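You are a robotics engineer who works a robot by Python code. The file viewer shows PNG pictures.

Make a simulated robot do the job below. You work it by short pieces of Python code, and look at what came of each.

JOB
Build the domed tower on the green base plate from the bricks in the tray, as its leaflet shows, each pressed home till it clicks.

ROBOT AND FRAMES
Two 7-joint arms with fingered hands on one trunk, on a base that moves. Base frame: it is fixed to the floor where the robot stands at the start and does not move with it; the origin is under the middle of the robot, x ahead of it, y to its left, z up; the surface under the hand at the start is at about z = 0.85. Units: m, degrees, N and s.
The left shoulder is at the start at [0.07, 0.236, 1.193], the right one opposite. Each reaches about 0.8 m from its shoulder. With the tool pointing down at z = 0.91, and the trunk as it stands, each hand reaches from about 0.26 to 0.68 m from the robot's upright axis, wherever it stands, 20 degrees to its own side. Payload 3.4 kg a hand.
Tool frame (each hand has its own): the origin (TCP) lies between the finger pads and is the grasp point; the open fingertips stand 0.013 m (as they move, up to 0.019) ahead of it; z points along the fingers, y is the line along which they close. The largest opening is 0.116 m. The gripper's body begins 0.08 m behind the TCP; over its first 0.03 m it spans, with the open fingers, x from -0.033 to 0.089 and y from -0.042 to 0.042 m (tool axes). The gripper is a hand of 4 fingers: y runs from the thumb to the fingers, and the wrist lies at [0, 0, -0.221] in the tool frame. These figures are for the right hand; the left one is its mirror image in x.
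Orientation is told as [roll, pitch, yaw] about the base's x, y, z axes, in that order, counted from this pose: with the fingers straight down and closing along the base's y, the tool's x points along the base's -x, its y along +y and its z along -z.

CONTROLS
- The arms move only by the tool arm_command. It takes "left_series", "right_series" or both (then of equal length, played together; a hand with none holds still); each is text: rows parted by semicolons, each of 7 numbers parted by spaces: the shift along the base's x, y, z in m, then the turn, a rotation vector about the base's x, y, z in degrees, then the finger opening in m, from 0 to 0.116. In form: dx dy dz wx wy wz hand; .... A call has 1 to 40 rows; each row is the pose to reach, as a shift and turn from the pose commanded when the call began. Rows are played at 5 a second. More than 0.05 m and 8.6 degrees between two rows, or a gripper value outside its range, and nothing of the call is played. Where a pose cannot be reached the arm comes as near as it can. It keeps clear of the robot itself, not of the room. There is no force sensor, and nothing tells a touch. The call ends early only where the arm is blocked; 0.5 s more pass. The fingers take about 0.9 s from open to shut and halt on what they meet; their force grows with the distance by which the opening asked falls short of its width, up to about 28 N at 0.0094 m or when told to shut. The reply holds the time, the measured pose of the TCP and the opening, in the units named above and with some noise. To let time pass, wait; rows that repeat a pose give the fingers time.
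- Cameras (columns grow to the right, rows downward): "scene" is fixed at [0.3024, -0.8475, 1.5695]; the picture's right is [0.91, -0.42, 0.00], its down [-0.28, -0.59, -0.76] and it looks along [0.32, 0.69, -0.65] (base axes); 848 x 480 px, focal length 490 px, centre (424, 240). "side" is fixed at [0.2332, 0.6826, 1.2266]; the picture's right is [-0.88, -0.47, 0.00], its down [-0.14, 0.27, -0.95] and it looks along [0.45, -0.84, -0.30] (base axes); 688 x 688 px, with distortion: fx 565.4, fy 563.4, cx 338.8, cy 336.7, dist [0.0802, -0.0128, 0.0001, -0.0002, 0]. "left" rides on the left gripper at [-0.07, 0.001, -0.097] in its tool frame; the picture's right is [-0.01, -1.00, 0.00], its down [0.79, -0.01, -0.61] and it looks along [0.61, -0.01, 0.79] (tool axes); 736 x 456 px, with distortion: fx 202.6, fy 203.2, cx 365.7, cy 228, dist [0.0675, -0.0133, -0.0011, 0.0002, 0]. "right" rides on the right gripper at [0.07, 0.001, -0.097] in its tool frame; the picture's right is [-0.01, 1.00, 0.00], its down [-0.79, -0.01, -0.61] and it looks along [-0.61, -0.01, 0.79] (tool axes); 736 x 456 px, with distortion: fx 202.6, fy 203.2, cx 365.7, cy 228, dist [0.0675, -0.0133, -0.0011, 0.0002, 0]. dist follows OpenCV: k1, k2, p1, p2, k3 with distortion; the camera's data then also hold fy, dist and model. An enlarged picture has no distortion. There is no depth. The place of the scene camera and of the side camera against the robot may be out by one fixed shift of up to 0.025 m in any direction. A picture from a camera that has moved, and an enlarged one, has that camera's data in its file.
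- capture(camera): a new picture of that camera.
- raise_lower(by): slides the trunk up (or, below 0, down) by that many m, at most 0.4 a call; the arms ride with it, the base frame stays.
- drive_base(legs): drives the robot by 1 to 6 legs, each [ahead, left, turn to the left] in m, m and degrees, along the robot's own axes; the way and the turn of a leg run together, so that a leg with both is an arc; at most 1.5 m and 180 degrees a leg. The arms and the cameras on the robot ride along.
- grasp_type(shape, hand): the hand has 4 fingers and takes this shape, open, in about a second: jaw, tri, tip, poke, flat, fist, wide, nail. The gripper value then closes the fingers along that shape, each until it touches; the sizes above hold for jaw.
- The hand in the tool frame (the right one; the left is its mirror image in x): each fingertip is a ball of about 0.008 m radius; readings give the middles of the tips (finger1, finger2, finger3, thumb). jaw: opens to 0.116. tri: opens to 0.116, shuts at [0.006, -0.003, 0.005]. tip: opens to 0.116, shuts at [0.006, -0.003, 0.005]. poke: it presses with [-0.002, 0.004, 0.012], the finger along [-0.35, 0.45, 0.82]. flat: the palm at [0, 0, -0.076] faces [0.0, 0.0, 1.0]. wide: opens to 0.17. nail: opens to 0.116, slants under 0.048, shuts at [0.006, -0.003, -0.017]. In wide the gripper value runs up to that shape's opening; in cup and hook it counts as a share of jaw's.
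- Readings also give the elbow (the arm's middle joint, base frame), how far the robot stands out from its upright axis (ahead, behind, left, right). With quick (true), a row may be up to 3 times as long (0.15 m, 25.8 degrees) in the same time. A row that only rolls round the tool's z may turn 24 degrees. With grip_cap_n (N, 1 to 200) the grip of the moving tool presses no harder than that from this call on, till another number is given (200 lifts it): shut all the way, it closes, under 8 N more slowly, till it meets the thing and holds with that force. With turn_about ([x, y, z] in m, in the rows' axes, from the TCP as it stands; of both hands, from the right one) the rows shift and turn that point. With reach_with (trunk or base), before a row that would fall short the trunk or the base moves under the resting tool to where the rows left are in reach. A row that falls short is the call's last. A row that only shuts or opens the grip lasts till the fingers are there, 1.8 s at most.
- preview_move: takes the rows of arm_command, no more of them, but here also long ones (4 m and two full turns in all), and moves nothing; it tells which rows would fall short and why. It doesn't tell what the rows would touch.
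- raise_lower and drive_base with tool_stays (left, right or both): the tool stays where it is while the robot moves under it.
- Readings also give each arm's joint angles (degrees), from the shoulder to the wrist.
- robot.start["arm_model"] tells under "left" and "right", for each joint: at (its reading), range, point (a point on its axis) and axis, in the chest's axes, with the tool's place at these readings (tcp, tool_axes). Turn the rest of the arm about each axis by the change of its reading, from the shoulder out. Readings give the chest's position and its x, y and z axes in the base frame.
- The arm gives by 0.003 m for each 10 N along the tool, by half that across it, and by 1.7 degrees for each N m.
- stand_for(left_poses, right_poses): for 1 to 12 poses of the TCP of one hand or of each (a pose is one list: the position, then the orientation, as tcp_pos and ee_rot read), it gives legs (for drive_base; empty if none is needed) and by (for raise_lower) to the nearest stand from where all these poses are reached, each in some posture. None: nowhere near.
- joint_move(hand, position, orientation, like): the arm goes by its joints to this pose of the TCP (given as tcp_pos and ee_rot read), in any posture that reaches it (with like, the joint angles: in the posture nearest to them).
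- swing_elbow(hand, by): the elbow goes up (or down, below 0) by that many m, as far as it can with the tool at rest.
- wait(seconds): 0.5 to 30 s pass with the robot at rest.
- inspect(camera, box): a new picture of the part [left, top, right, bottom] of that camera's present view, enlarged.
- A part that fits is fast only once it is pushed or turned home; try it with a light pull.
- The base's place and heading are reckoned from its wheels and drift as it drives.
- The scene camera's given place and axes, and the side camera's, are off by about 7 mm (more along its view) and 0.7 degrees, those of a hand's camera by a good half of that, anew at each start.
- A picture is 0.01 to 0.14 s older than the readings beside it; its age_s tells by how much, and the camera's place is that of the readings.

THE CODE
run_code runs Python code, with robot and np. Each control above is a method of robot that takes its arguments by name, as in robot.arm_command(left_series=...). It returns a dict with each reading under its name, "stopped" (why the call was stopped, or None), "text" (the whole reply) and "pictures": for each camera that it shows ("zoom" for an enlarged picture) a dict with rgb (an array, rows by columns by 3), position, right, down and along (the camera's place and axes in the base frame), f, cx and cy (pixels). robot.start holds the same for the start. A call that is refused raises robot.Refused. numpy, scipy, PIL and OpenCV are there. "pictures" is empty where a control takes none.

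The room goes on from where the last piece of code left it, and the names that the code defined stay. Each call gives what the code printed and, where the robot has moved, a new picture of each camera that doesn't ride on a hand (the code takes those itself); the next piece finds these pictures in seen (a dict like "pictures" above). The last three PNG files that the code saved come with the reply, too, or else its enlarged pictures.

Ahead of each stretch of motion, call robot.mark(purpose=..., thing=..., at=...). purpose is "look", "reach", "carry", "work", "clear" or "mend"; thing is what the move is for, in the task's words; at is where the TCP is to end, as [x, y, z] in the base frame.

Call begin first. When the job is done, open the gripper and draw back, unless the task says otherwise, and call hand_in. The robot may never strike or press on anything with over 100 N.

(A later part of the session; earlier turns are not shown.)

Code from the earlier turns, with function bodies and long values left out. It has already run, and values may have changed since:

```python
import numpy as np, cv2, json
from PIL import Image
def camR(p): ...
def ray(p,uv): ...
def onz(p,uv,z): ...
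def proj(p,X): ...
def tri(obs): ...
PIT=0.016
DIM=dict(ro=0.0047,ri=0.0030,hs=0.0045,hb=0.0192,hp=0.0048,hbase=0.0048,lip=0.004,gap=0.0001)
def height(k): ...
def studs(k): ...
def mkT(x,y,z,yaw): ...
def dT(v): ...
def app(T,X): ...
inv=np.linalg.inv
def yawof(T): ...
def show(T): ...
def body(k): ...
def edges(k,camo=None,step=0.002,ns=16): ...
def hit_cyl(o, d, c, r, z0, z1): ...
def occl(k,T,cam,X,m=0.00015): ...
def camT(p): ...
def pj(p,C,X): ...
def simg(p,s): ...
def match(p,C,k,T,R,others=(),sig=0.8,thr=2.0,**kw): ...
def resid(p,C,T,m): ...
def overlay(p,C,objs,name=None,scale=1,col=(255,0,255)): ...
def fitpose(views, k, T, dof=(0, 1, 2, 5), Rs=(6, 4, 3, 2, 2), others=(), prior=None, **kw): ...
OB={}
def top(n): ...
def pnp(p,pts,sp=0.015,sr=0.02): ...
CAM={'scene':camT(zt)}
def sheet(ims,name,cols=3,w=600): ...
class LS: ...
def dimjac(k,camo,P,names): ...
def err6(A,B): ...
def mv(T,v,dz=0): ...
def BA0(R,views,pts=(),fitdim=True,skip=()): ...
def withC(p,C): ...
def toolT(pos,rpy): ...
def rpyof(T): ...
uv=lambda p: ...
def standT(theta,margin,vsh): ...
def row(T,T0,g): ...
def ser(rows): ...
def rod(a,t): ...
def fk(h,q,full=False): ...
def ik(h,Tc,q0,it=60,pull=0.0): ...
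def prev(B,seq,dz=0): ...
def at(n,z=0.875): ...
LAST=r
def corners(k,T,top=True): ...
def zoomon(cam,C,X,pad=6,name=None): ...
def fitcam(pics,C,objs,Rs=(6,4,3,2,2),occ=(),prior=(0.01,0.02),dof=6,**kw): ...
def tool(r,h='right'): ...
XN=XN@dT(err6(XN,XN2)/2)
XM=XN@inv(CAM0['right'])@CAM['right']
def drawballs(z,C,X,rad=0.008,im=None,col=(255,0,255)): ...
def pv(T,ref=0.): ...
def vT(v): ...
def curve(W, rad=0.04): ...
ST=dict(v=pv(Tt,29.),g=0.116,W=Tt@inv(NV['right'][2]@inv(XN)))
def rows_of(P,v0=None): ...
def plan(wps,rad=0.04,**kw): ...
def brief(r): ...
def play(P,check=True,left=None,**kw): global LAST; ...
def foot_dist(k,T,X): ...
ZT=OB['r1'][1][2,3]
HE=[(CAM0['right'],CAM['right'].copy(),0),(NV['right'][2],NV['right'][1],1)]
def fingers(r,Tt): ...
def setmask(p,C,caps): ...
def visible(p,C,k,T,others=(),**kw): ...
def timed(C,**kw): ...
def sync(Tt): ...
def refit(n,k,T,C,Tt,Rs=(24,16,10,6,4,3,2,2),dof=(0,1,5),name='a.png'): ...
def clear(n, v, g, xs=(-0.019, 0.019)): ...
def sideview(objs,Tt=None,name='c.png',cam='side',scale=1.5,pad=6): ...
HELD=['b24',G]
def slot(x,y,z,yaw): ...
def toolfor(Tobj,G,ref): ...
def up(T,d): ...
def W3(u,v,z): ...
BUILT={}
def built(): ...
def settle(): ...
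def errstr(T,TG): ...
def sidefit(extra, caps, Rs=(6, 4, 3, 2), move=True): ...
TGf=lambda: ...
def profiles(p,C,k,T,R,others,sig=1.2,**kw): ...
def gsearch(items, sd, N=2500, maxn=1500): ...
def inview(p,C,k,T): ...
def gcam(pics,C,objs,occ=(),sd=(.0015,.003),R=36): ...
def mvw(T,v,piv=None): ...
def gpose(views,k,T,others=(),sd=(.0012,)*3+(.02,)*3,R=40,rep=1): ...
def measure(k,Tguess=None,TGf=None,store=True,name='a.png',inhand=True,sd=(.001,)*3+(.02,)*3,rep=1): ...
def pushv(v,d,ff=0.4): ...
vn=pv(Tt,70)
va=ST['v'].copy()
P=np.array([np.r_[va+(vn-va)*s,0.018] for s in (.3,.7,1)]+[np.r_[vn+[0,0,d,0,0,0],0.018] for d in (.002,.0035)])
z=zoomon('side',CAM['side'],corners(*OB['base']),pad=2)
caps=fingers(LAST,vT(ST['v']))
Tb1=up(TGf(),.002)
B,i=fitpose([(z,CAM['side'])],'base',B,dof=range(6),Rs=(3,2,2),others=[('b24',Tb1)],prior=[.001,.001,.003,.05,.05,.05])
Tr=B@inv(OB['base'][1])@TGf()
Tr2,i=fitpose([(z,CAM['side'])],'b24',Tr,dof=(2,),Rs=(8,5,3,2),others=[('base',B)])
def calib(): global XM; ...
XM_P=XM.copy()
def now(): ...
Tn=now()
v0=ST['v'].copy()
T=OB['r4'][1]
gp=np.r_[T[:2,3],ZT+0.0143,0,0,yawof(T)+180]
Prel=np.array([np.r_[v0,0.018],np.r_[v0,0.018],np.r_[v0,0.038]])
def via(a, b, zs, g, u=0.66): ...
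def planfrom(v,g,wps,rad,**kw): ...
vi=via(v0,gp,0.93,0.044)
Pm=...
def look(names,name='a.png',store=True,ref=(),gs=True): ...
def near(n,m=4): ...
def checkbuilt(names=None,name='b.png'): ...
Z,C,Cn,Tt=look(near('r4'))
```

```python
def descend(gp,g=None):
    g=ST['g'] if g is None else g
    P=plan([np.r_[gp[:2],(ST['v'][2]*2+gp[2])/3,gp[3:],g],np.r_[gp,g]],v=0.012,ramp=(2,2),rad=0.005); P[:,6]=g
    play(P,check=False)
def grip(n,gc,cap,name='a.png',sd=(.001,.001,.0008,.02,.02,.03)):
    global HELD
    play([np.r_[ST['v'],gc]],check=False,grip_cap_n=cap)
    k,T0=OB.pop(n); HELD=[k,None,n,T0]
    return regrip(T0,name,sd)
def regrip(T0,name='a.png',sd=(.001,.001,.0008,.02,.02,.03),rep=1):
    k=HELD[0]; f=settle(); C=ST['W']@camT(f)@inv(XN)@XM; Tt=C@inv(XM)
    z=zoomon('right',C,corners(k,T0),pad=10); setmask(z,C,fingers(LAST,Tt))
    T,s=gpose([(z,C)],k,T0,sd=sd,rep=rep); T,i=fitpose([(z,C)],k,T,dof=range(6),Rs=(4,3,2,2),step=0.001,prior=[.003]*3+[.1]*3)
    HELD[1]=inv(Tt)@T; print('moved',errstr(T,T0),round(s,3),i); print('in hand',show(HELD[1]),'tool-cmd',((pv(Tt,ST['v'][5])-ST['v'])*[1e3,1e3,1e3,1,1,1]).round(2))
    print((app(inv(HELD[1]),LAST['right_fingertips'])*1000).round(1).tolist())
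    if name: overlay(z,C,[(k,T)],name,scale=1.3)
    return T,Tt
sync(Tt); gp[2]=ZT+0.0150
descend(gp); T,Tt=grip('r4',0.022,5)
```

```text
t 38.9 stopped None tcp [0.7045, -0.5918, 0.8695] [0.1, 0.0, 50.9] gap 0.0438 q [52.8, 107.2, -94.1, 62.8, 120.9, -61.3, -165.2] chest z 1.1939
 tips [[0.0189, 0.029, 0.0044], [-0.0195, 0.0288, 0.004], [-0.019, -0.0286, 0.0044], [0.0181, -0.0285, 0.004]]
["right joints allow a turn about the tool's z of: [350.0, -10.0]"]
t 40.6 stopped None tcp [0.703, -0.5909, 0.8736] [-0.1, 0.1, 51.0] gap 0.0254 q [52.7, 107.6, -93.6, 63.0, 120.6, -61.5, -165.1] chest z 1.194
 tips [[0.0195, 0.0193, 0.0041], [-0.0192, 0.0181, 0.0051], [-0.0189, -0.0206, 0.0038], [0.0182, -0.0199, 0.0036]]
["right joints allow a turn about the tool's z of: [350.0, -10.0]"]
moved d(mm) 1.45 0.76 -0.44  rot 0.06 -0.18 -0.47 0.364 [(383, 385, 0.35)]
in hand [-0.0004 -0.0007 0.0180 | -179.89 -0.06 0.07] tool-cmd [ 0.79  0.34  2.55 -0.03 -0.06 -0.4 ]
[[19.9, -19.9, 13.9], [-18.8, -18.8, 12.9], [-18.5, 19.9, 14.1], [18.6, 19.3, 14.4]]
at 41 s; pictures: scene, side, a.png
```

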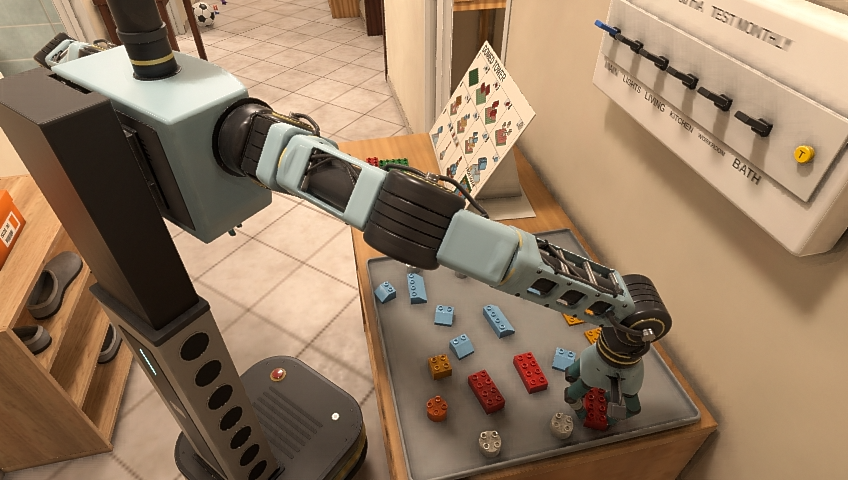

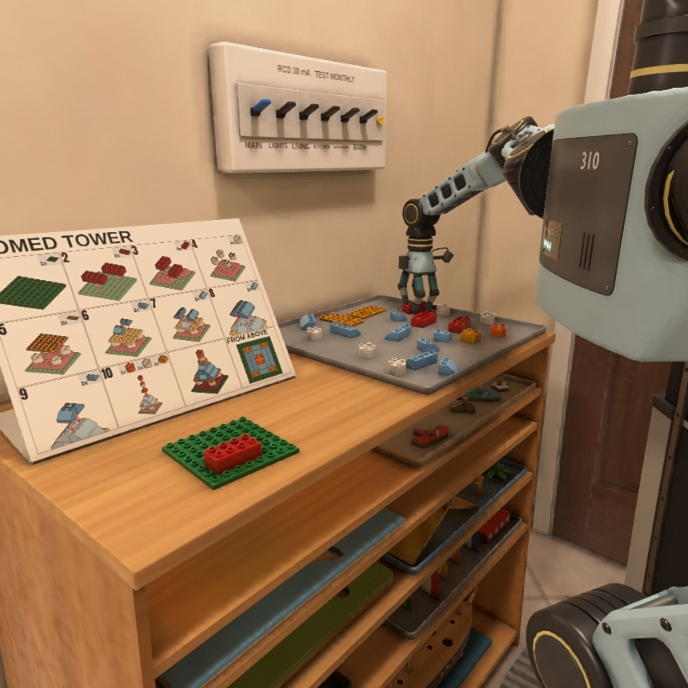

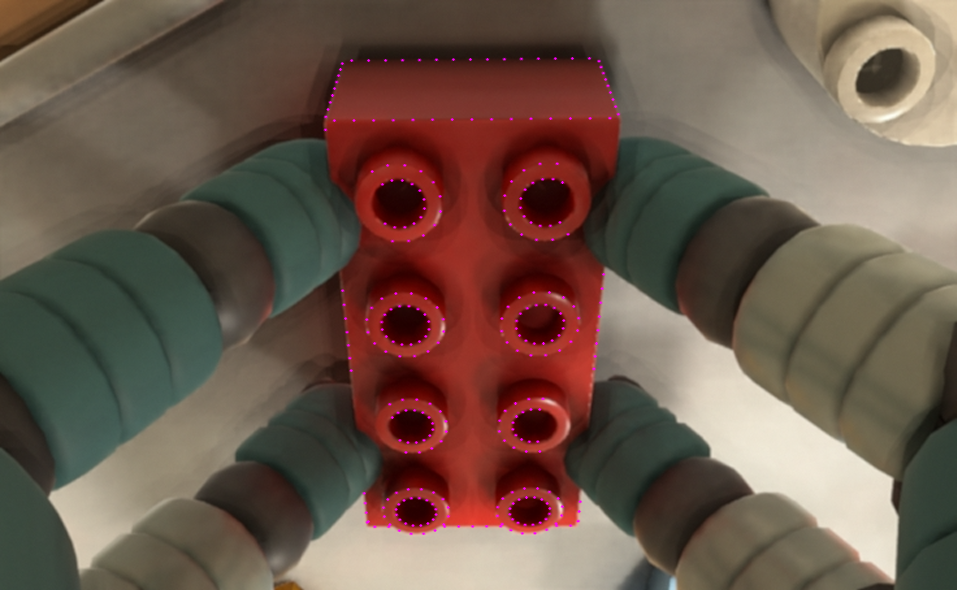

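```python
def carry(TGf,ref,thing,hover=0.010,zs=0.925,zs2=None,u=0.66,dry=False,Tt=None):
    G=HELD[1]; g=ST['g']; v0=ST['v'].copy()
    vh=toolfor(up(TGf(),hover),G,ref); zs2=zs if zs2 is None else zs2
    vi=via(v0,vh,zs,g,u); vi[-1][2]=zs2
    if len(vi)>1: vi[0][2]=(zs+zs2)/2
    wps=[np.r_[v0[:2],zs,v0[3:],g]]+vi+[np.r_[vh[:2],max(zs2,vh[2]+0.01),vh[3:],g],np.r_[vh,g]]
    P=plan(wps,rad=[0.02]+[0.1]*len(vi)+[0.015],ramp=(3,4)); print('rows',len(P),'to',vh)
    if dry: print(robot.preview_move(right_series=ser(rows_of(P)))['text']); return
    robot.mark(purpose='carry',thing=thing,at=list(vh[:3])); play(P)
def unload(Tt):
    # the closing pushed the hand up; the commanded pose is unchanged, so nothing to do
    pass
TGf=lambda:slot(32,-16,0,-90)
HELD[1][2,3]+=0.0006
carry(TGf,70,'red 2x4 brick (step 2)')
T,Tt=measure('b24',TGf=TGf)
```

```text
rows 23 to [ 0.6865  0.1508  0.8852  0.1131  0.0626 71.582 ]
t 46.4 stopped None tcp [0.6927, 0.1494, 0.8841] [-0.2, -0.1, 71.2] gap 0.0239 q [63.6, 21.5, -67.7, 80.7, 63.5, -96.6, -79.6] chest z 1.1922
 tips [[0.0193, 0.0175, 0.0044], [-0.0186, 0.018, 0.0049], [-0.0191, -0.0191, 0.0037], [0.018, -0.0188, 0.0038]]
["right joints allow a turn about the tool's z of: [270.0, -90.0]"]
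plate d(mm) -0.09 0.05 0.00  rot 0.00 0.00 -0.01 [(891, 907, 0.15)]
cam vs guess [ 0.69  0.26  0.39 -0.   -0.03 -0.05] 0.386 {'n': 1343, 'med': 0.4, 'sd': array([0.13, 0.12, 0.05, 0.04, 0.05, 0.03])}
OFFSET  : d(mm) 0.68 1.46 9.81  rot -0.03 -0.11 -0.31 0.418 [(367, 369, 0.44), (211, 218, 0.2)]
tool-cmd [ 0.9   1.13 -0.64 -0.26 -0.3  -0.2 ]
in hand [-0.0005 -0.0008 0.0181 | 179.96 0.26 0.18]
at 46 s; pictures: scene, side, a.png
```

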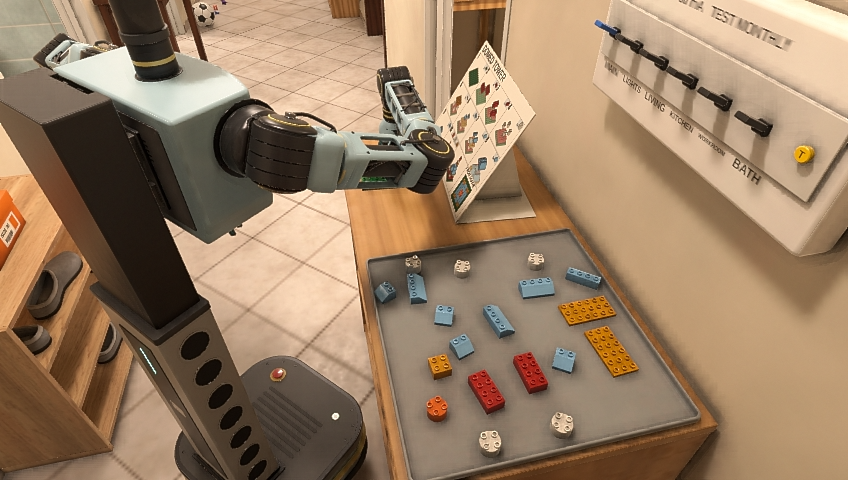

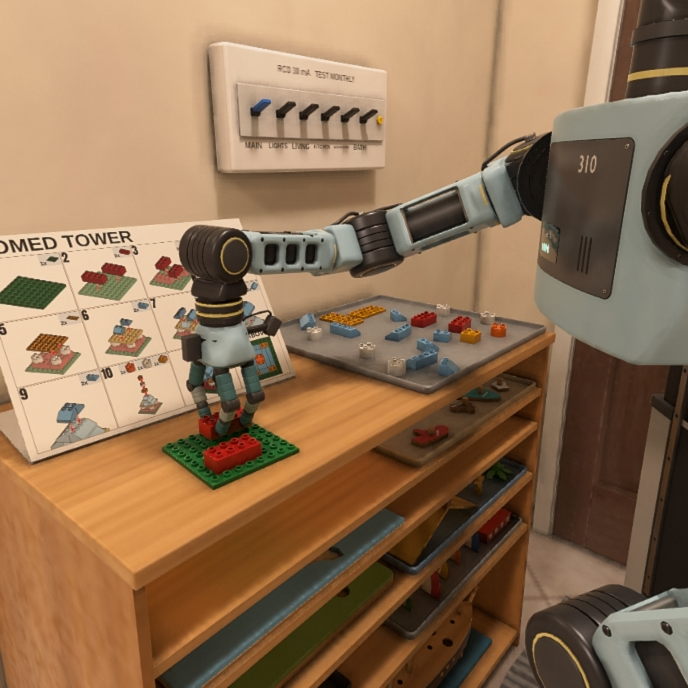

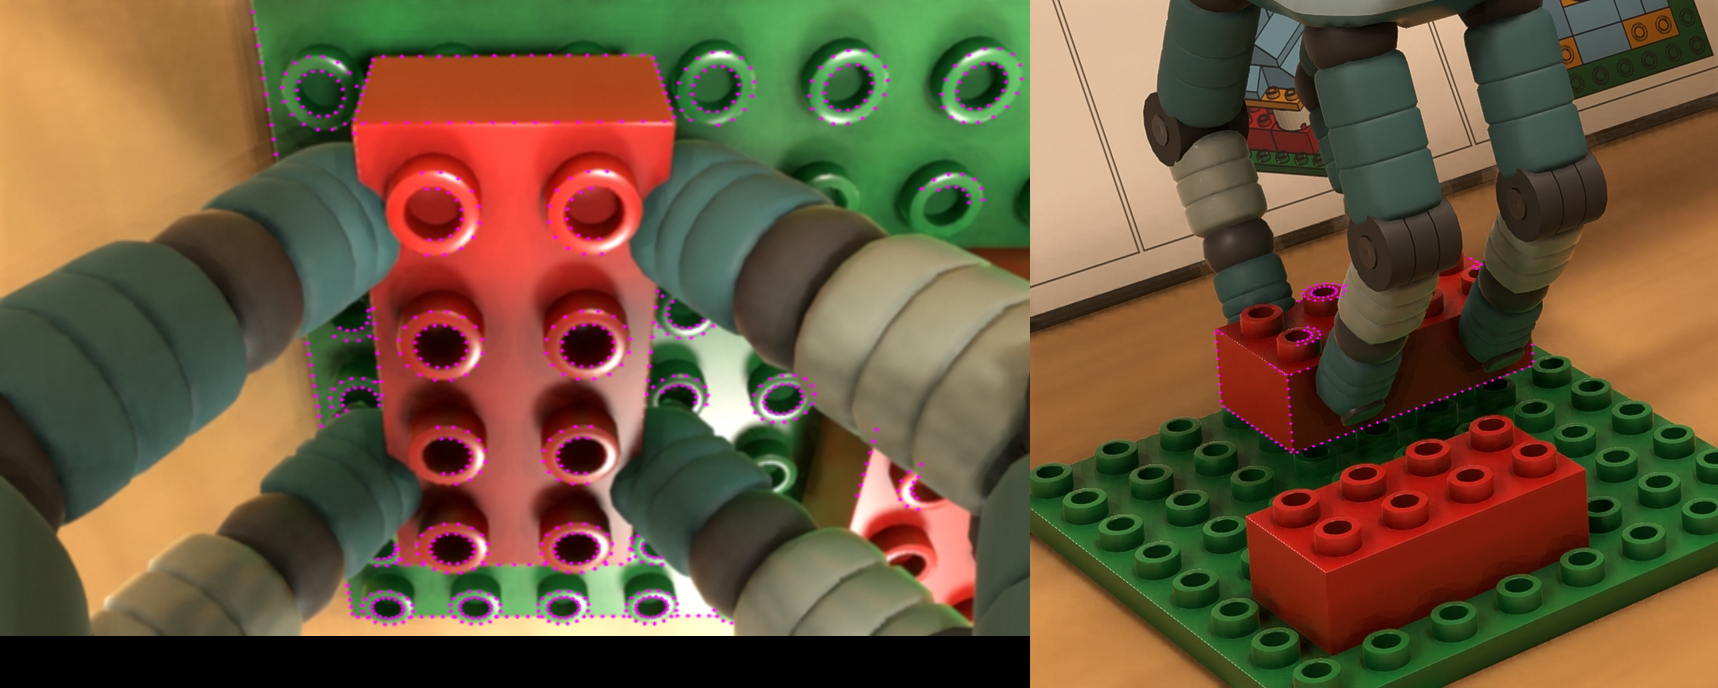

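```python
def seat(TGf,Tt,depth,thing,g=None,cap=None,ff=0.22,hs=(.008,.006,.004)):
    sync(Tt); vs=toolfor(TGf(),HELD[1],ST['v'][5]); vc=vs+[0,0,.004,0,0,0]; g=ST['g'] if g is None else g
    ds=np.linspace(0,depth,int(np.ceil(depth/0.0027))+1)[1:]
    P=np.array([np.r_[vs+[0,0,d,0,0,0],g] for d in hs]+[np.r_[pushv(vc,d,ff),g] for d in ds])
    robot.mark(purpose='work',thing=thing,at=list(vs[:3])); ST['vs']=vs; ST['vc']=vc
    play(P,check=False,**({} if cap is None else dict(grip_cap_n=cap)))
def pressed(k,TGf,name='a.png'):
    T,Tt=measure(k,Tguess=up(TGf(),0.0012),TGf=TGf,store=False,sd=(.0006,.0006,.002,.015,.015,.01),name=name)
    print((app(inv(T),app(Tt,LAST['right_fingertips']))*1000).round(1).tolist()); return T,Tt
seat(TGf,Tt,0.0145,'red 2x4 brick (step 2)',g=0.018,cap=15)
T,Tt=pressed('b24',TGf)
```

```text
t 48.5 stopped None tcp [0.6921, 0.1485, 0.8741] [0.4, -0.4, 71.3] gap 0.0247 q [62.6, 21.1, -68.0, 78.9, 63.1, -94.9, -81.0] chest z 1.1913
 tips [[0.0193, 0.0175, 0.0043], [-0.0186, 0.0176, 0.0039], [-0.0184, -0.0178, 0.0041], [0.0185, -0.0175, 0.0031]]
["right joints allow a turn about the tool's z of: [290.0, -90.0]"]
plate d(mm) -0.16 0.12 0.00  rot 0.00 0.00 -0.08 [(824, 838, 0.15)]
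  plate pose updated
cam vs guess [ 0.53 -0.31 -0.86  0.11 -0.22 -0.01] 0.371 {'n': 1341, 'med': 0.4, 'sd': array([0.11, 0.1 , 0.05, 0.04, 0.05, 0.03])}
OFFSET  : d(mm) 0.02 0.11 0.24  rot 0.00 -0.12 0.13 0.392 [(352, 353, 0.46), (148, 153, 0.42)]
tool-cmd [-2.51 -0.9   9.32  0.31 -0.04 -0.26]
in hand [-0.0003 -0.0003 0.0167 | -179.61 0.30 -0.13]
[[19.6, -17.8, 12.4], [-18.3, -17.8, 13.0], [-18.0, 17.6, 12.6], [18.9, 17.3, 13.4]]
at 48 s; pictures: scene, side, a.png
```

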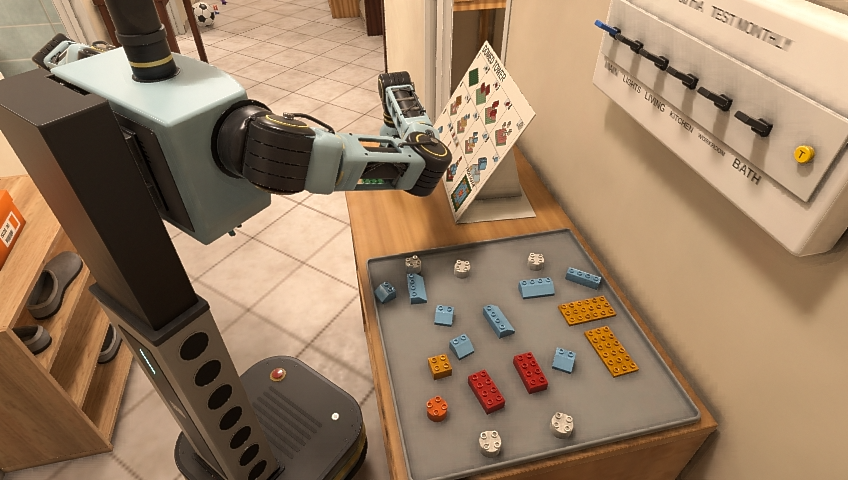

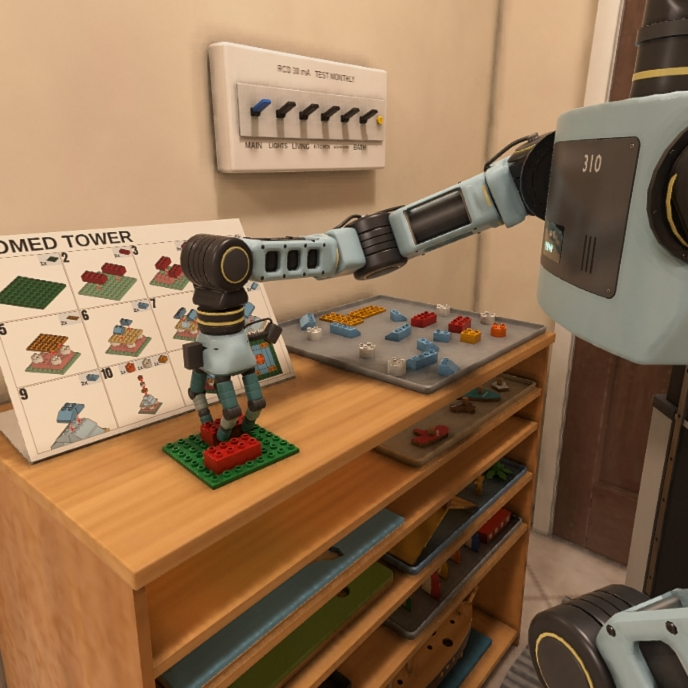

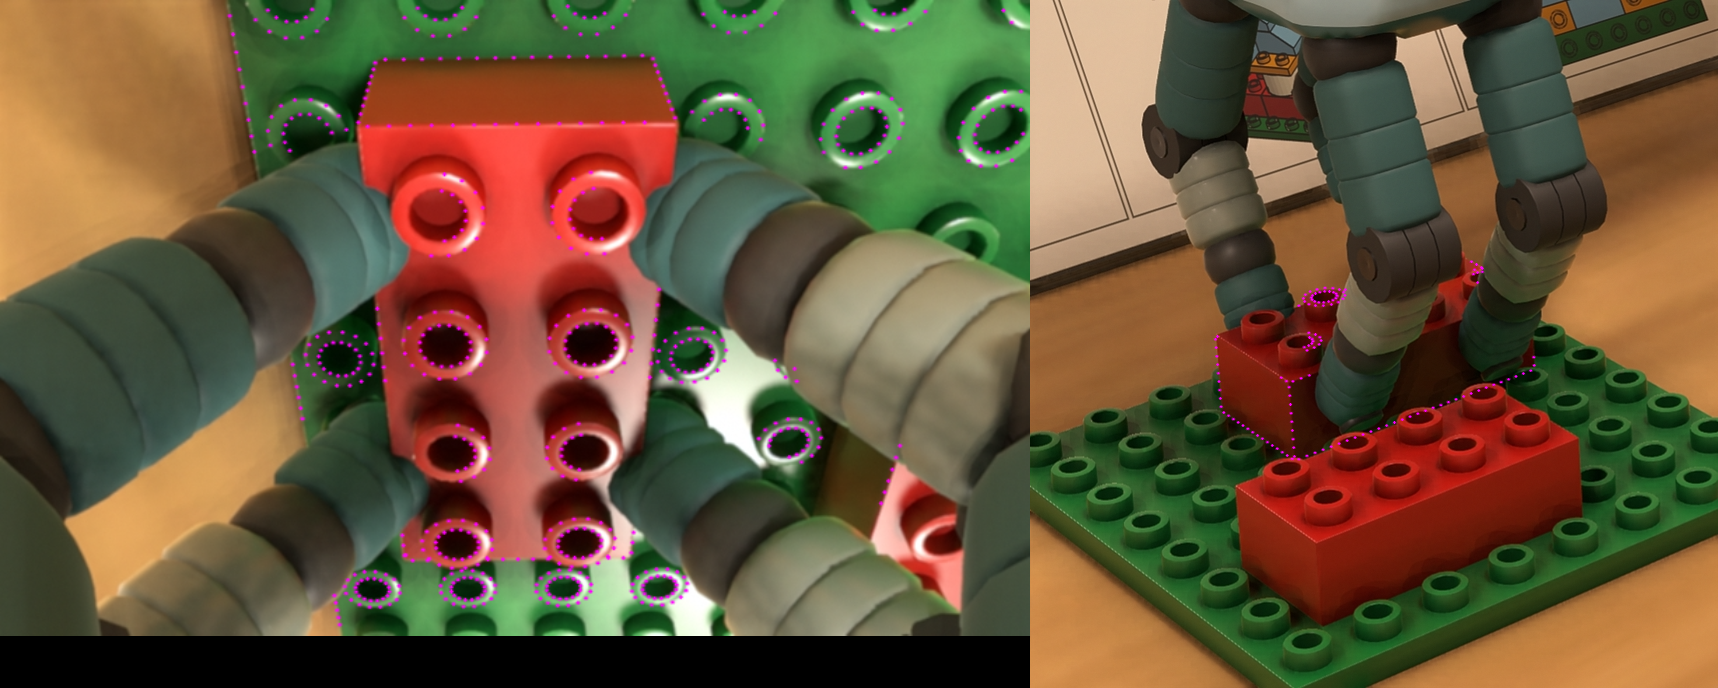

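```python
def release(Tt,gopen,thing,key=None,k=None,TGf=None,lift=0.0008):
    vn=pv(Tt,ST['v'][5]); vn[3:]=ST['v'][3:]; vn[2]+=lift; va=ST['v'].copy(); g=ST['g']
    n=max(1,int(np.ceil((vn[2]-va[2])/0.004)))
    P=np.array([np.r_[va+(vn-va)*s,g] for s in np.arange(1,n+1)/n]+[np.r_[vn,g],np.r_[vn,gopen]])
    robot.mark(purpose='clear',thing=thing,at=list(vn[:3])); play(P,check=False)
    if key: BUILT[key]=(k,inv(OB['base'][1])@TGf())
def reach(gp,gopen,thing,hover=0.03,zs=0.93,zs0=None,u=0.66,dry=False):
    v0=ST['v'].copy(); g=ST['g']; zs0=zs if zs0 is None else zs0
    vi=via(v0,gp,zs,gopen,u); vi[0][2]=zs0
    if len(vi)>1: vi[1][2]=(zs+zs0)/2
    wps=[np.r_[v0[:2],zs0,v0[3:],g]]+vi+[np.r_[gp[:2],max(zs,gp[2]+hover+0.012),gp[3:],gopen],np.r_[gp+[0,0,hover,0,0,0],gopen]]
    P=plan(wps,rad=[.018]+[.1]*len(vi)+[.02],ramp=(3,3)); print('rows',len(P))
    if dry: print(robot.preview_move(right_series=ser(rows_of(P)))['text']); return
    robot.mark(purpose='reach',thing=thing,at=list(gp[:3])); play(P)
release(Tt,0.038,'red 2x4 brick (step 2)','B','b24',TGf)
T=OB['r3'][1]; gp=np.r_[T[:2,3],ZT+0.0150,0,0,yawof(T)]; gp[:3]-=vT(gp)[:3,0]*(0.011+0.006)
reach(gp,0.038,'red 2x4 brick (step 3)',hover=0.042)
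LAST=robot.grasp_type(shape='tip',hand='right'); brief(LAST); ST['g']=0.116
Z,C,Cn,Tt=look(near('r3')); checkbuilt()
Image.fromarray(cv2.resize(robot.capture(camera='right')['pictures']['right']['rgb'],None,fx=1.5,fy=1.5)).save('c.png')
```

```text
t 50.5 stopped None tcp [0.6904, 0.1471, 0.8741] [0.3, -0.3, 71.1] gap 0.0379 q [62.5, 21.6, -67.9, 80.3, 63.1, -95.6, -80.1] chest z 1.1913
 tips [[0.0191, 0.0277, 0.0045], [-0.0195, 0.0271, 0.0049], [-0.0182, -0.0267, 0.0039], [0.0176, -0.0271, 0.0044]]
["right joints allow a turn about the tool's z of: [280.0, -90.0]"]
rows 26
t 56.9 stopped None tcp [0.6439, -0.5134, 0.912] [0.0, 0.0, -99.1] gap 0.0375 q [42.9, 128.0, -86.1, 98.7, 117.0, -53.7, 0.7] chest z 1.1951
 tips [[0.0191, 0.0277, 0.0045], [-0.0195, 0.0271, 0.0049], [-0.0182, -0.0267, 0.0039], [0.0176, -0.0271, 0.0044]]
["right joints allow a turn about the tool's z of: [200.0, -180.0]"]
t 57.8 stopped None tcp [0.644, -0.5133, 0.9121] [0.0, 0.0, -99.1] gap 0.1155 q [42.9, 128.0, -86.1, 98.7, 117.0, -53.7, 0.8] chest z 1.1951
 tips [[0.0187, 0.0646, 0.0049], [-0.0186, 0.0637, 0.0049], [-0.0191, -0.0655, 0.0048], [0.0184, -0.0652, 0.0057]]
cam vs guess [ 0.02  1.71  0.49  0.03 -0.05  0.09] 0.359 {'n': 1225, 'med': 0.46, 'sd': array([0.1 , 0.1 , 0.04, 0.03, 0.03, 0.02])}
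tool-cmd [-1.53 -1.94 -0.11  0.04  0.03  0.14]
plate d(mm) 0.22 -0.38 -0.05  rot 0.00 -0.00 -0.25 [(1328, 1342, 0.13)]
A height error mm 0.13 0.39 [(455, 455, 0.22)]
B height error mm 0.15 0.44 [(447, 453, 0.16)]
at 58 s; pictures: scene, side, a.png, b.png, c.png
```

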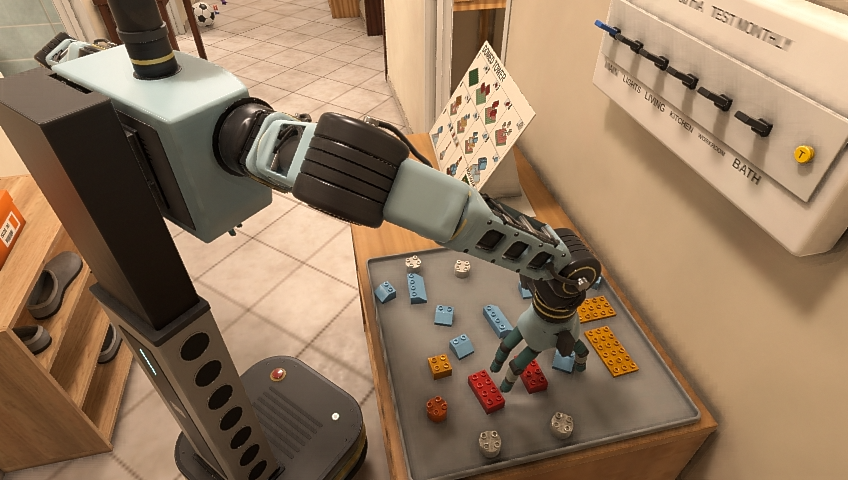

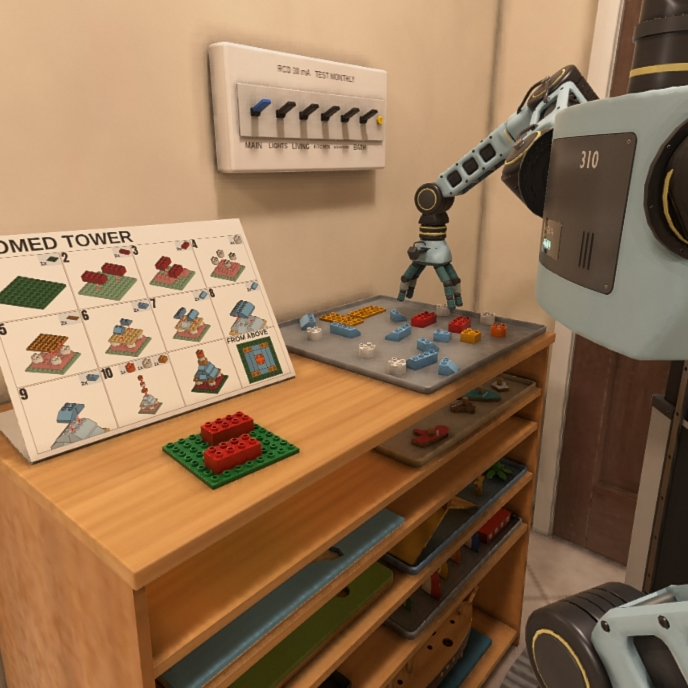

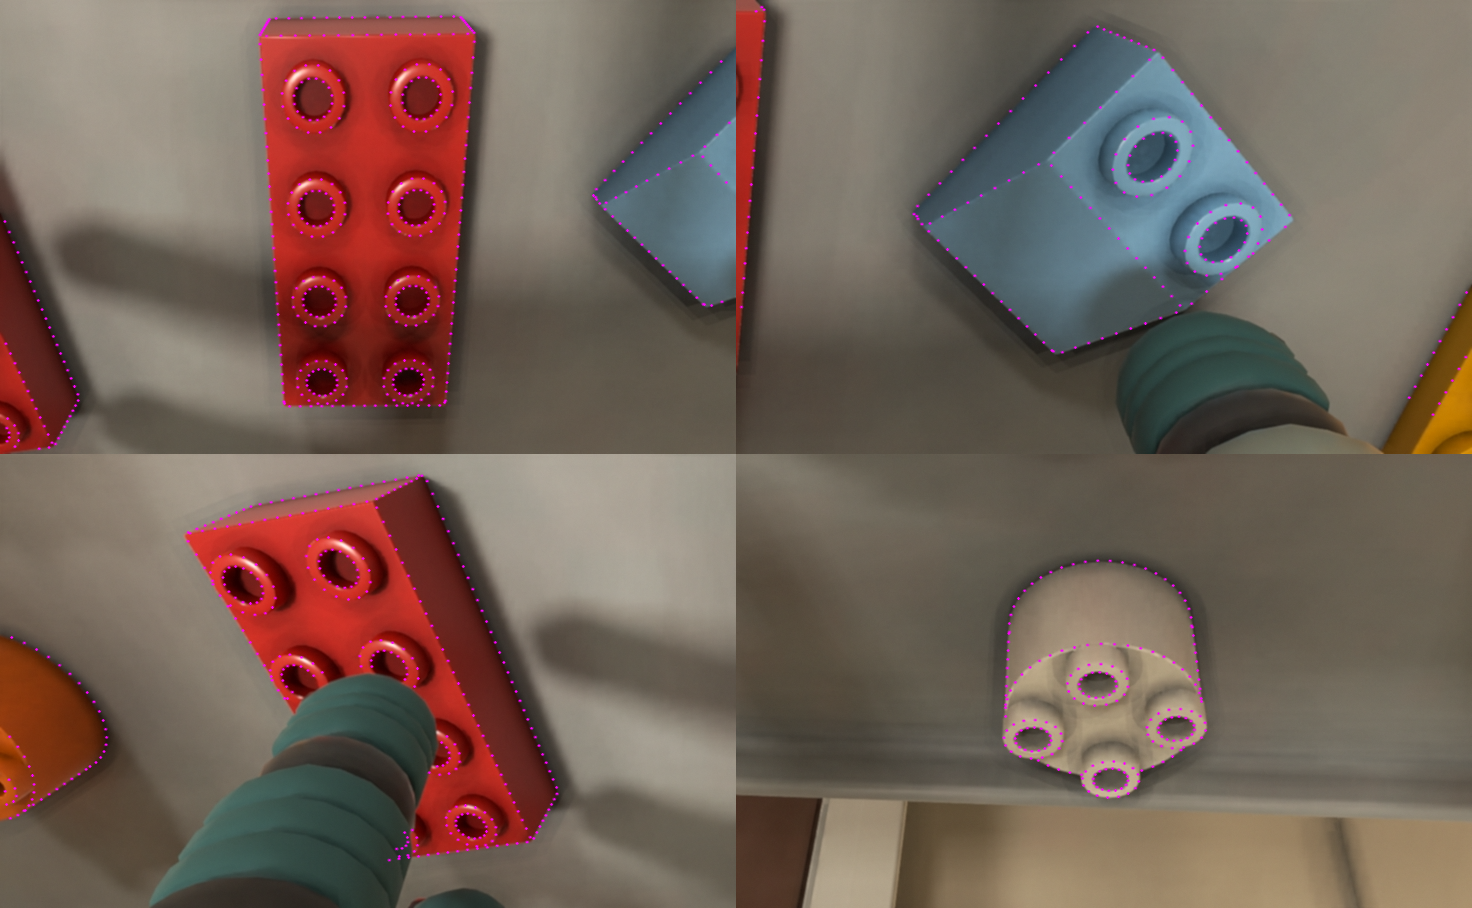

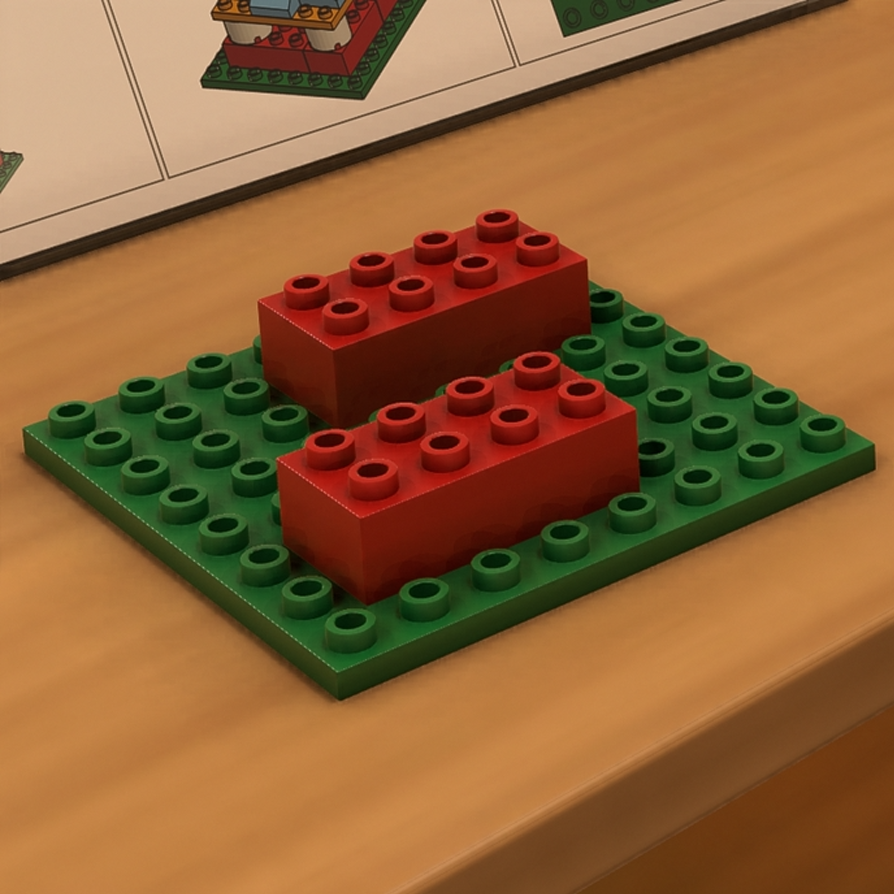

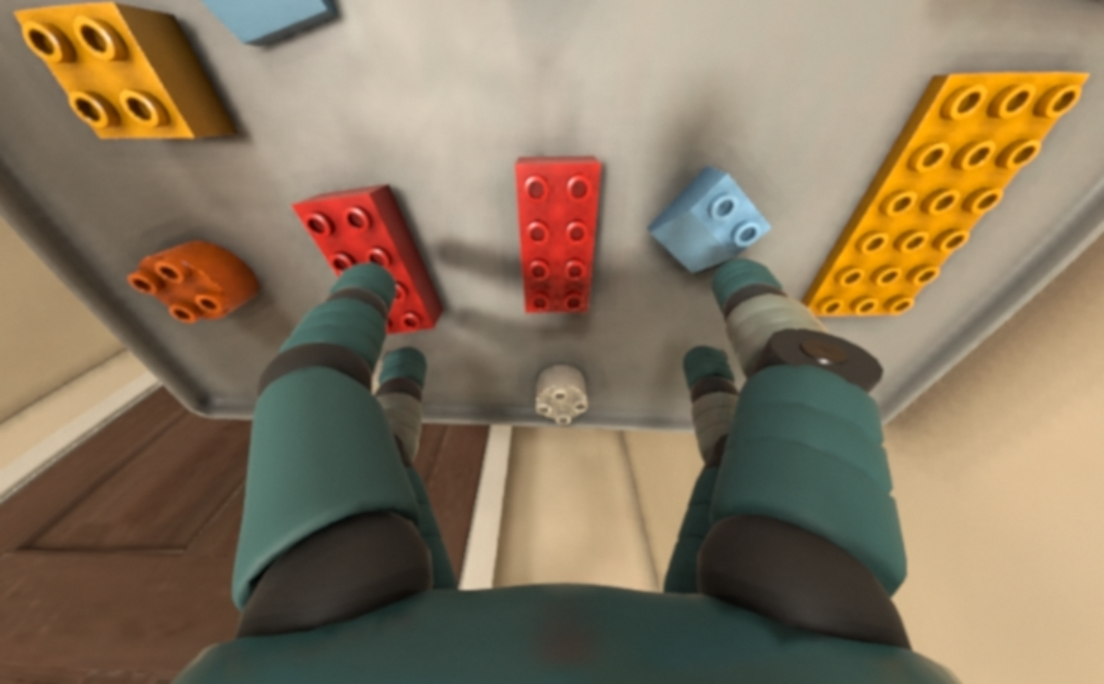

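```python
calib()
play([np.r_[ST['v'],0.042]],check=False); settle()
Image.fromarray(cv2.resize(robot.capture(camera='right')['pictures']['right']['rgb'],None,fx=1.5,fy=1.5)).save('c.png')
Tt=now(); X=np.r_[app(Tt,LAST['right_fingertips']),app(Tt,[[0,0,-.08]]),corners(*OB['r3'])]
zoomon('side',CAM['side'],X,name='a.png'); zoomon('scene',CAM['scene'],X,name='b.png');
```

```text
W [-0.0068 -0.0001 0.0006 | -0.02 0.05 0.09] XM [0.0676 -0.0008 -0.0922 | -37.49 -0.22 90.62]
[[-0.4 -0.1  0.1  0.1 -0.   0. ]
 [ 0.   0.5 -0.3 -0.1  0.2 -0.2]
 [ 1.1 -0.1 -0.2  0.  -0.1  0.1]
 [ 0.8  0.2  0.1  0.  -0.2 -0.1]
 [-0.3 -0.2 -0.2 -0.1  0.   0.1]
 [-0.2  0.2  0.4  0.   0.   0.1]
 [-0.5 -0.2 -0.3  0.   0.   0. ]
 [-0.1 -0.3  0.4 -0.   0.1 -0.1]]
t 59.8 stopped None tcp [0.6438, -0.5131, 0.9116] [0.0, 0.0, -99.1] gap 0.0404 q [42.9, 128.0, -86.1, 98.8, 117.0, -53.6, 0.8] chest z 1.1951
 tips [[0.0185, 0.0285, 0.0048], [-0.019, 0.0289, 0.0053], [-0.0188, -0.0271, 0.0056], [0.0182, -0.0288, 0.0042]]
["right joints allow a turn about the tool's z of: [200.0, -180.0]"]
at 60 s; pictures: scene, side, c.png, a.png, b.png
```

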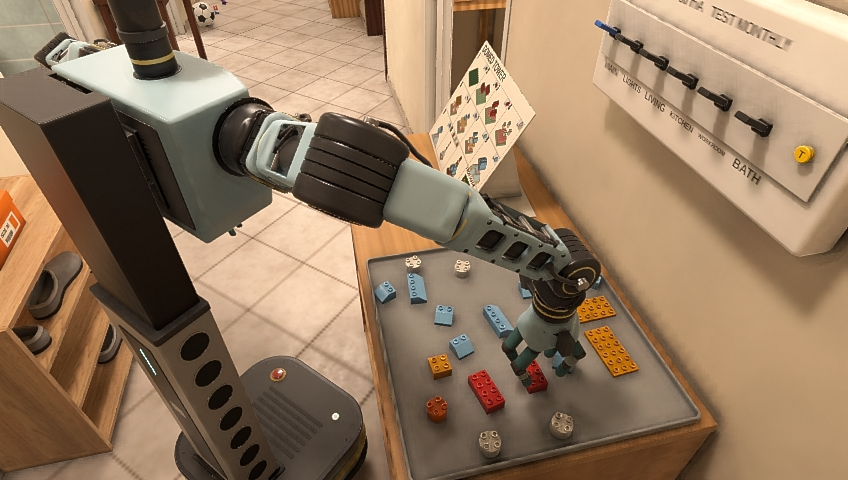

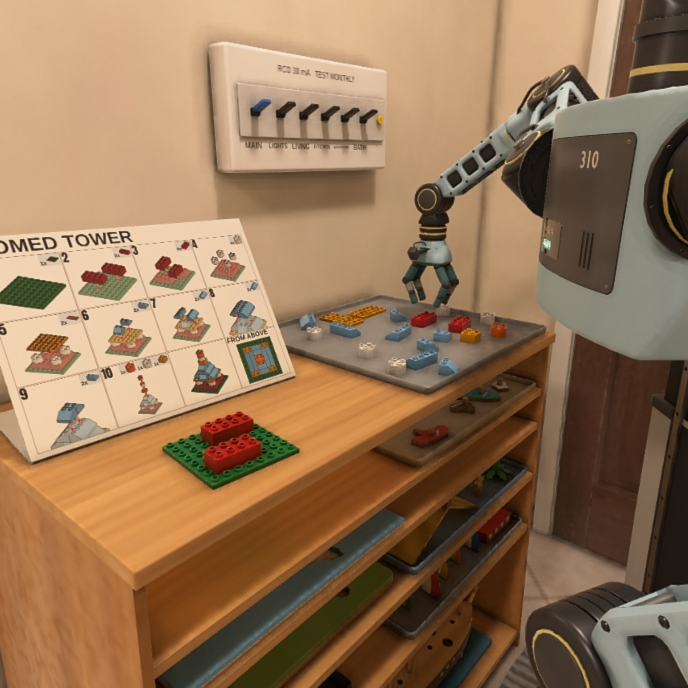

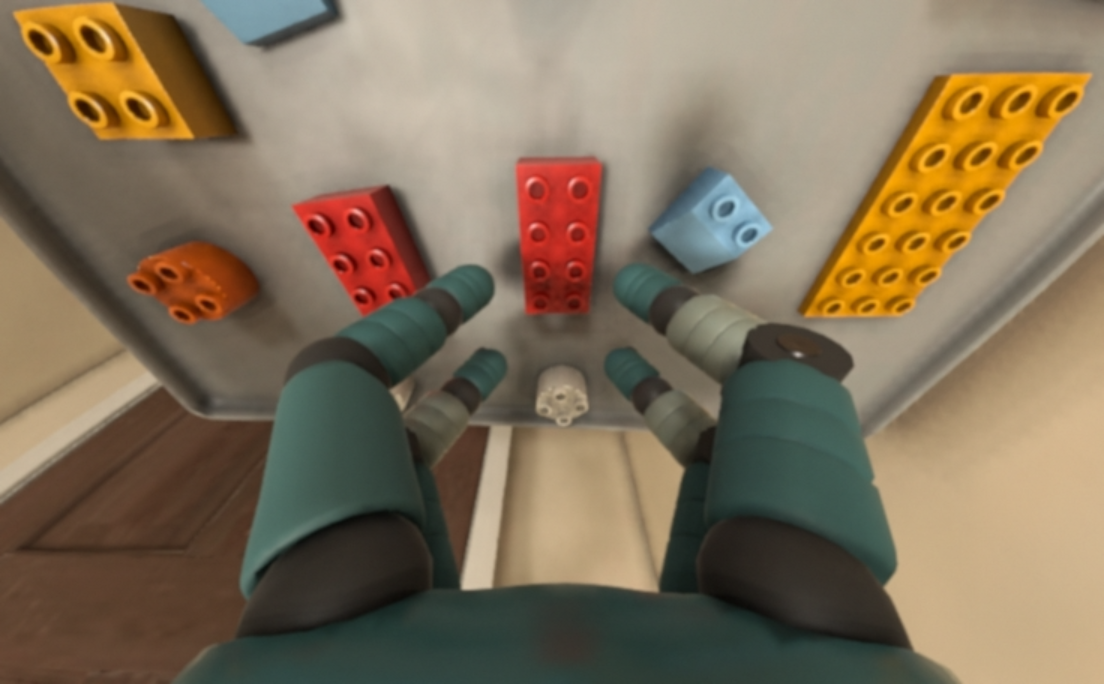

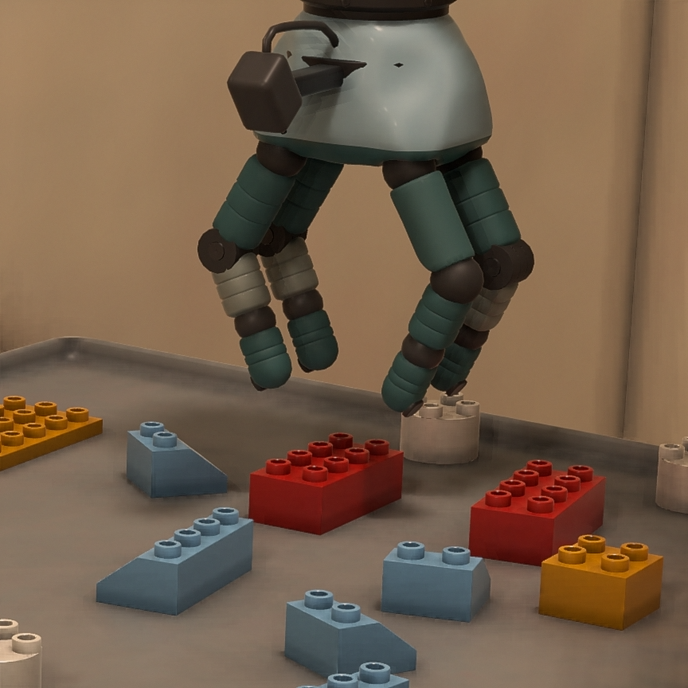

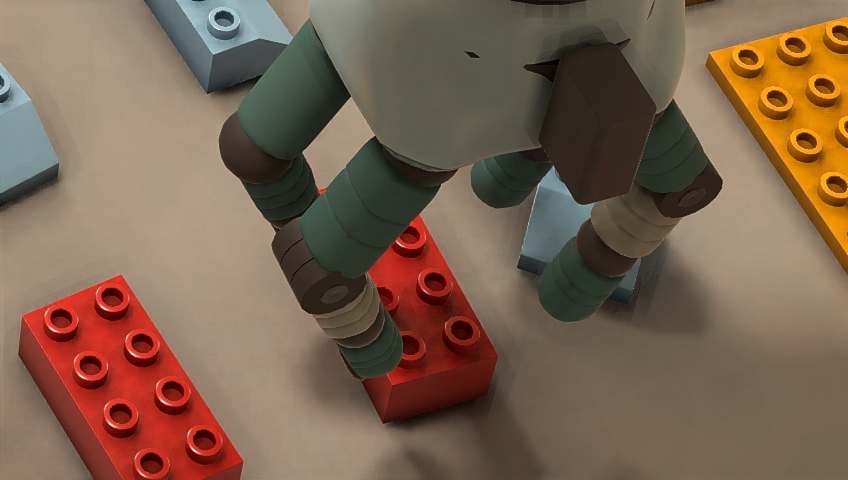

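```python
def capsules(Tt,g):
    out=[]
    for x in (.019,-.019):
        for s in (1,-1):
            t=np.array([x,s*(g/2+.008),.0048]); m=np.array([x,s*.029,-.072]); d=t-m; L=np.linalg.norm(d); o=np.array([0,s,0.]); o-=d*(o@d)/L**2; o/=np.linalg.norm(o)
            k=m+d/2+o*np.sqrt(max(.0455**2-L*L/4,0))
            for a in np.linspace(0,1,14): out.append(np.r_[app(Tt,t+(k-t)*a)[0],0.008+0.003*a*a])
            ax=(t-k)/np.linalg.norm(t-k); no=np.cross([1,0,0],ax); no*=np.sign(no[1])*s
            for dx in(-.003,.003): out.append(np.r_[app(Tt,t+ax*.0045+no*.006+[dx,0,0])[0],0.002])
            for a in np.linspace(0,1,6): out.append(np.r_[app(Tt,k+(m-k)*a)[0],0.013])
    out.append(np.r_[app(Tt,[.075,0,-.1])[0],0.022]); out.append(np.r_[app(Tt,[-.05,0,-.1])[0],0.022])
    return np.array(out)
def sdist(k,T,X):
    q=app(inv(T),X); h=height(k)
    if k=='r22': d=np.hypot(np.maximum(np.hypot(q[:,0],q[:,1])-PIT,0),np.maximum(np.maximum(q[:,2]-h,-q[:,2]),0))
    else:
        a,prof=body(k); pts=np.array(prof); p2=q[:,1:]; dd=np.full(len(q),1.); ins=np.ones(len(q),bool)
        for i in range(len(pts)):
            A,B=pts[i],pts[(i+1)%len(pts)]; e=B-A; t=np.clip((p2-A)@e/(e@e),0,1); dd=np.minimum(dd,np.linalg.norm(p2-A-t[:,None]*e,axis=1)); ins&=(e[0]*(p2[:,1]-A[1])-e[1]*(p2[:,0]-A[0]))>=0
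        d=np.hypot(np.where(ins,0,dd),np.maximum(abs(q[:,0])-a,0))
    for s in studs(k): d=np.minimum(d,np.hypot(np.maximum(np.hypot(q[:,0]-s[0],q[:,1]-s[1])-DIM['ro'],0),np.maximum(np.maximum(q[:,2]-h-DIM['hs'],h-q[:,2]),0)))
    return d
def clr(v,g,objs,floor=None,m=3):
    Cs=capsules(vT(v),g); out=[(round(float((sdist(k,T,Cs[:,:3])-Cs[:,3]).min()*1000),1),n) for n,(k,T) in objs.items()]
    if floor is not None: out.append((round(float((Cs[:,2]-Cs[:,3]-floor).min()*1000),1),'floor'))
    return sorted(out)[:m]
def bdict(): return dict(zip(['base']+list(BUILT),built()))
def pinch(T,pt,yaw,pitch,pair):
    # tool pose with the ball centres of the pair (+1 front, -1 rear, 0 all) about the object's point pt
    R=toolT([0,0,0],[0,pitch,yaw]); return np.r_[app(T,pt)[0]-R[:3,:3]@np.array([pair*.019,0,.0048]),0,pitch,yaw]
T=OB['r3'][1]
gp=pinch(T,[0.0095,0,0.0113],yawof(T),35,-1); print(gp,clr(gp,0.042,OB,ZT,4))
TGf=lambda:slot(-16,-32,0,0)
for dz in (0,.0035):
  for g in (.022,.038):
    v=pinch(up(TGf(),dz),[0.0115,0,0.0135],yawof(TGf()),35,-1); print(dz,g,clr(v,g,bdict()))
P=plan([np.r_[gp+[0,0,.025,0,0,0],.042],np.r_[gp,.042]])
vi=via(gp,v,0.94,0.022); P2=planfrom(gp,.022,[np.r_[gp[:2],.94,gp[3:],.022]]+vi+[np.r_[v[:2],.94,v[3:],.022],np.r_[v,.022]],rad=.05)
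print(len(P),len(P2),robot.preview_move(right_series=ser(rows_of(np.r_[P,P2])))['text'])
```

```text
[  0.6456  -0.4904   0.8816   0.      35.     -99.1502] [(1.8, 'floor'), (5.3, 'r3'), (10.5, 's4'), (11.0, 'r2')]
0 0.022 [(-0.5, 'base'), (2.3, 'A'), (4.8, 'B')]
0 0.038 [(0.1, 'base'), (2.7, 'A'), (5.1, 'B')]
0.0035 0.022 [(3.0, 'base'), (3.1, 'A'), (7.3, 'B')]
0.0035 0.038 [(3.3, 'A'), (3.3, 'base'), (7.2, 'B')]
7 19 every row is in reach
right fingertips at the last pose, as now bent (base frame): [[0.631, 0.181, 0.895], [0.661, 0.172, 0.874], [0.642, 0.118, 0.873], [0.613, 0.127, 0.895]]
at 60 s; pictures: scene, side
```

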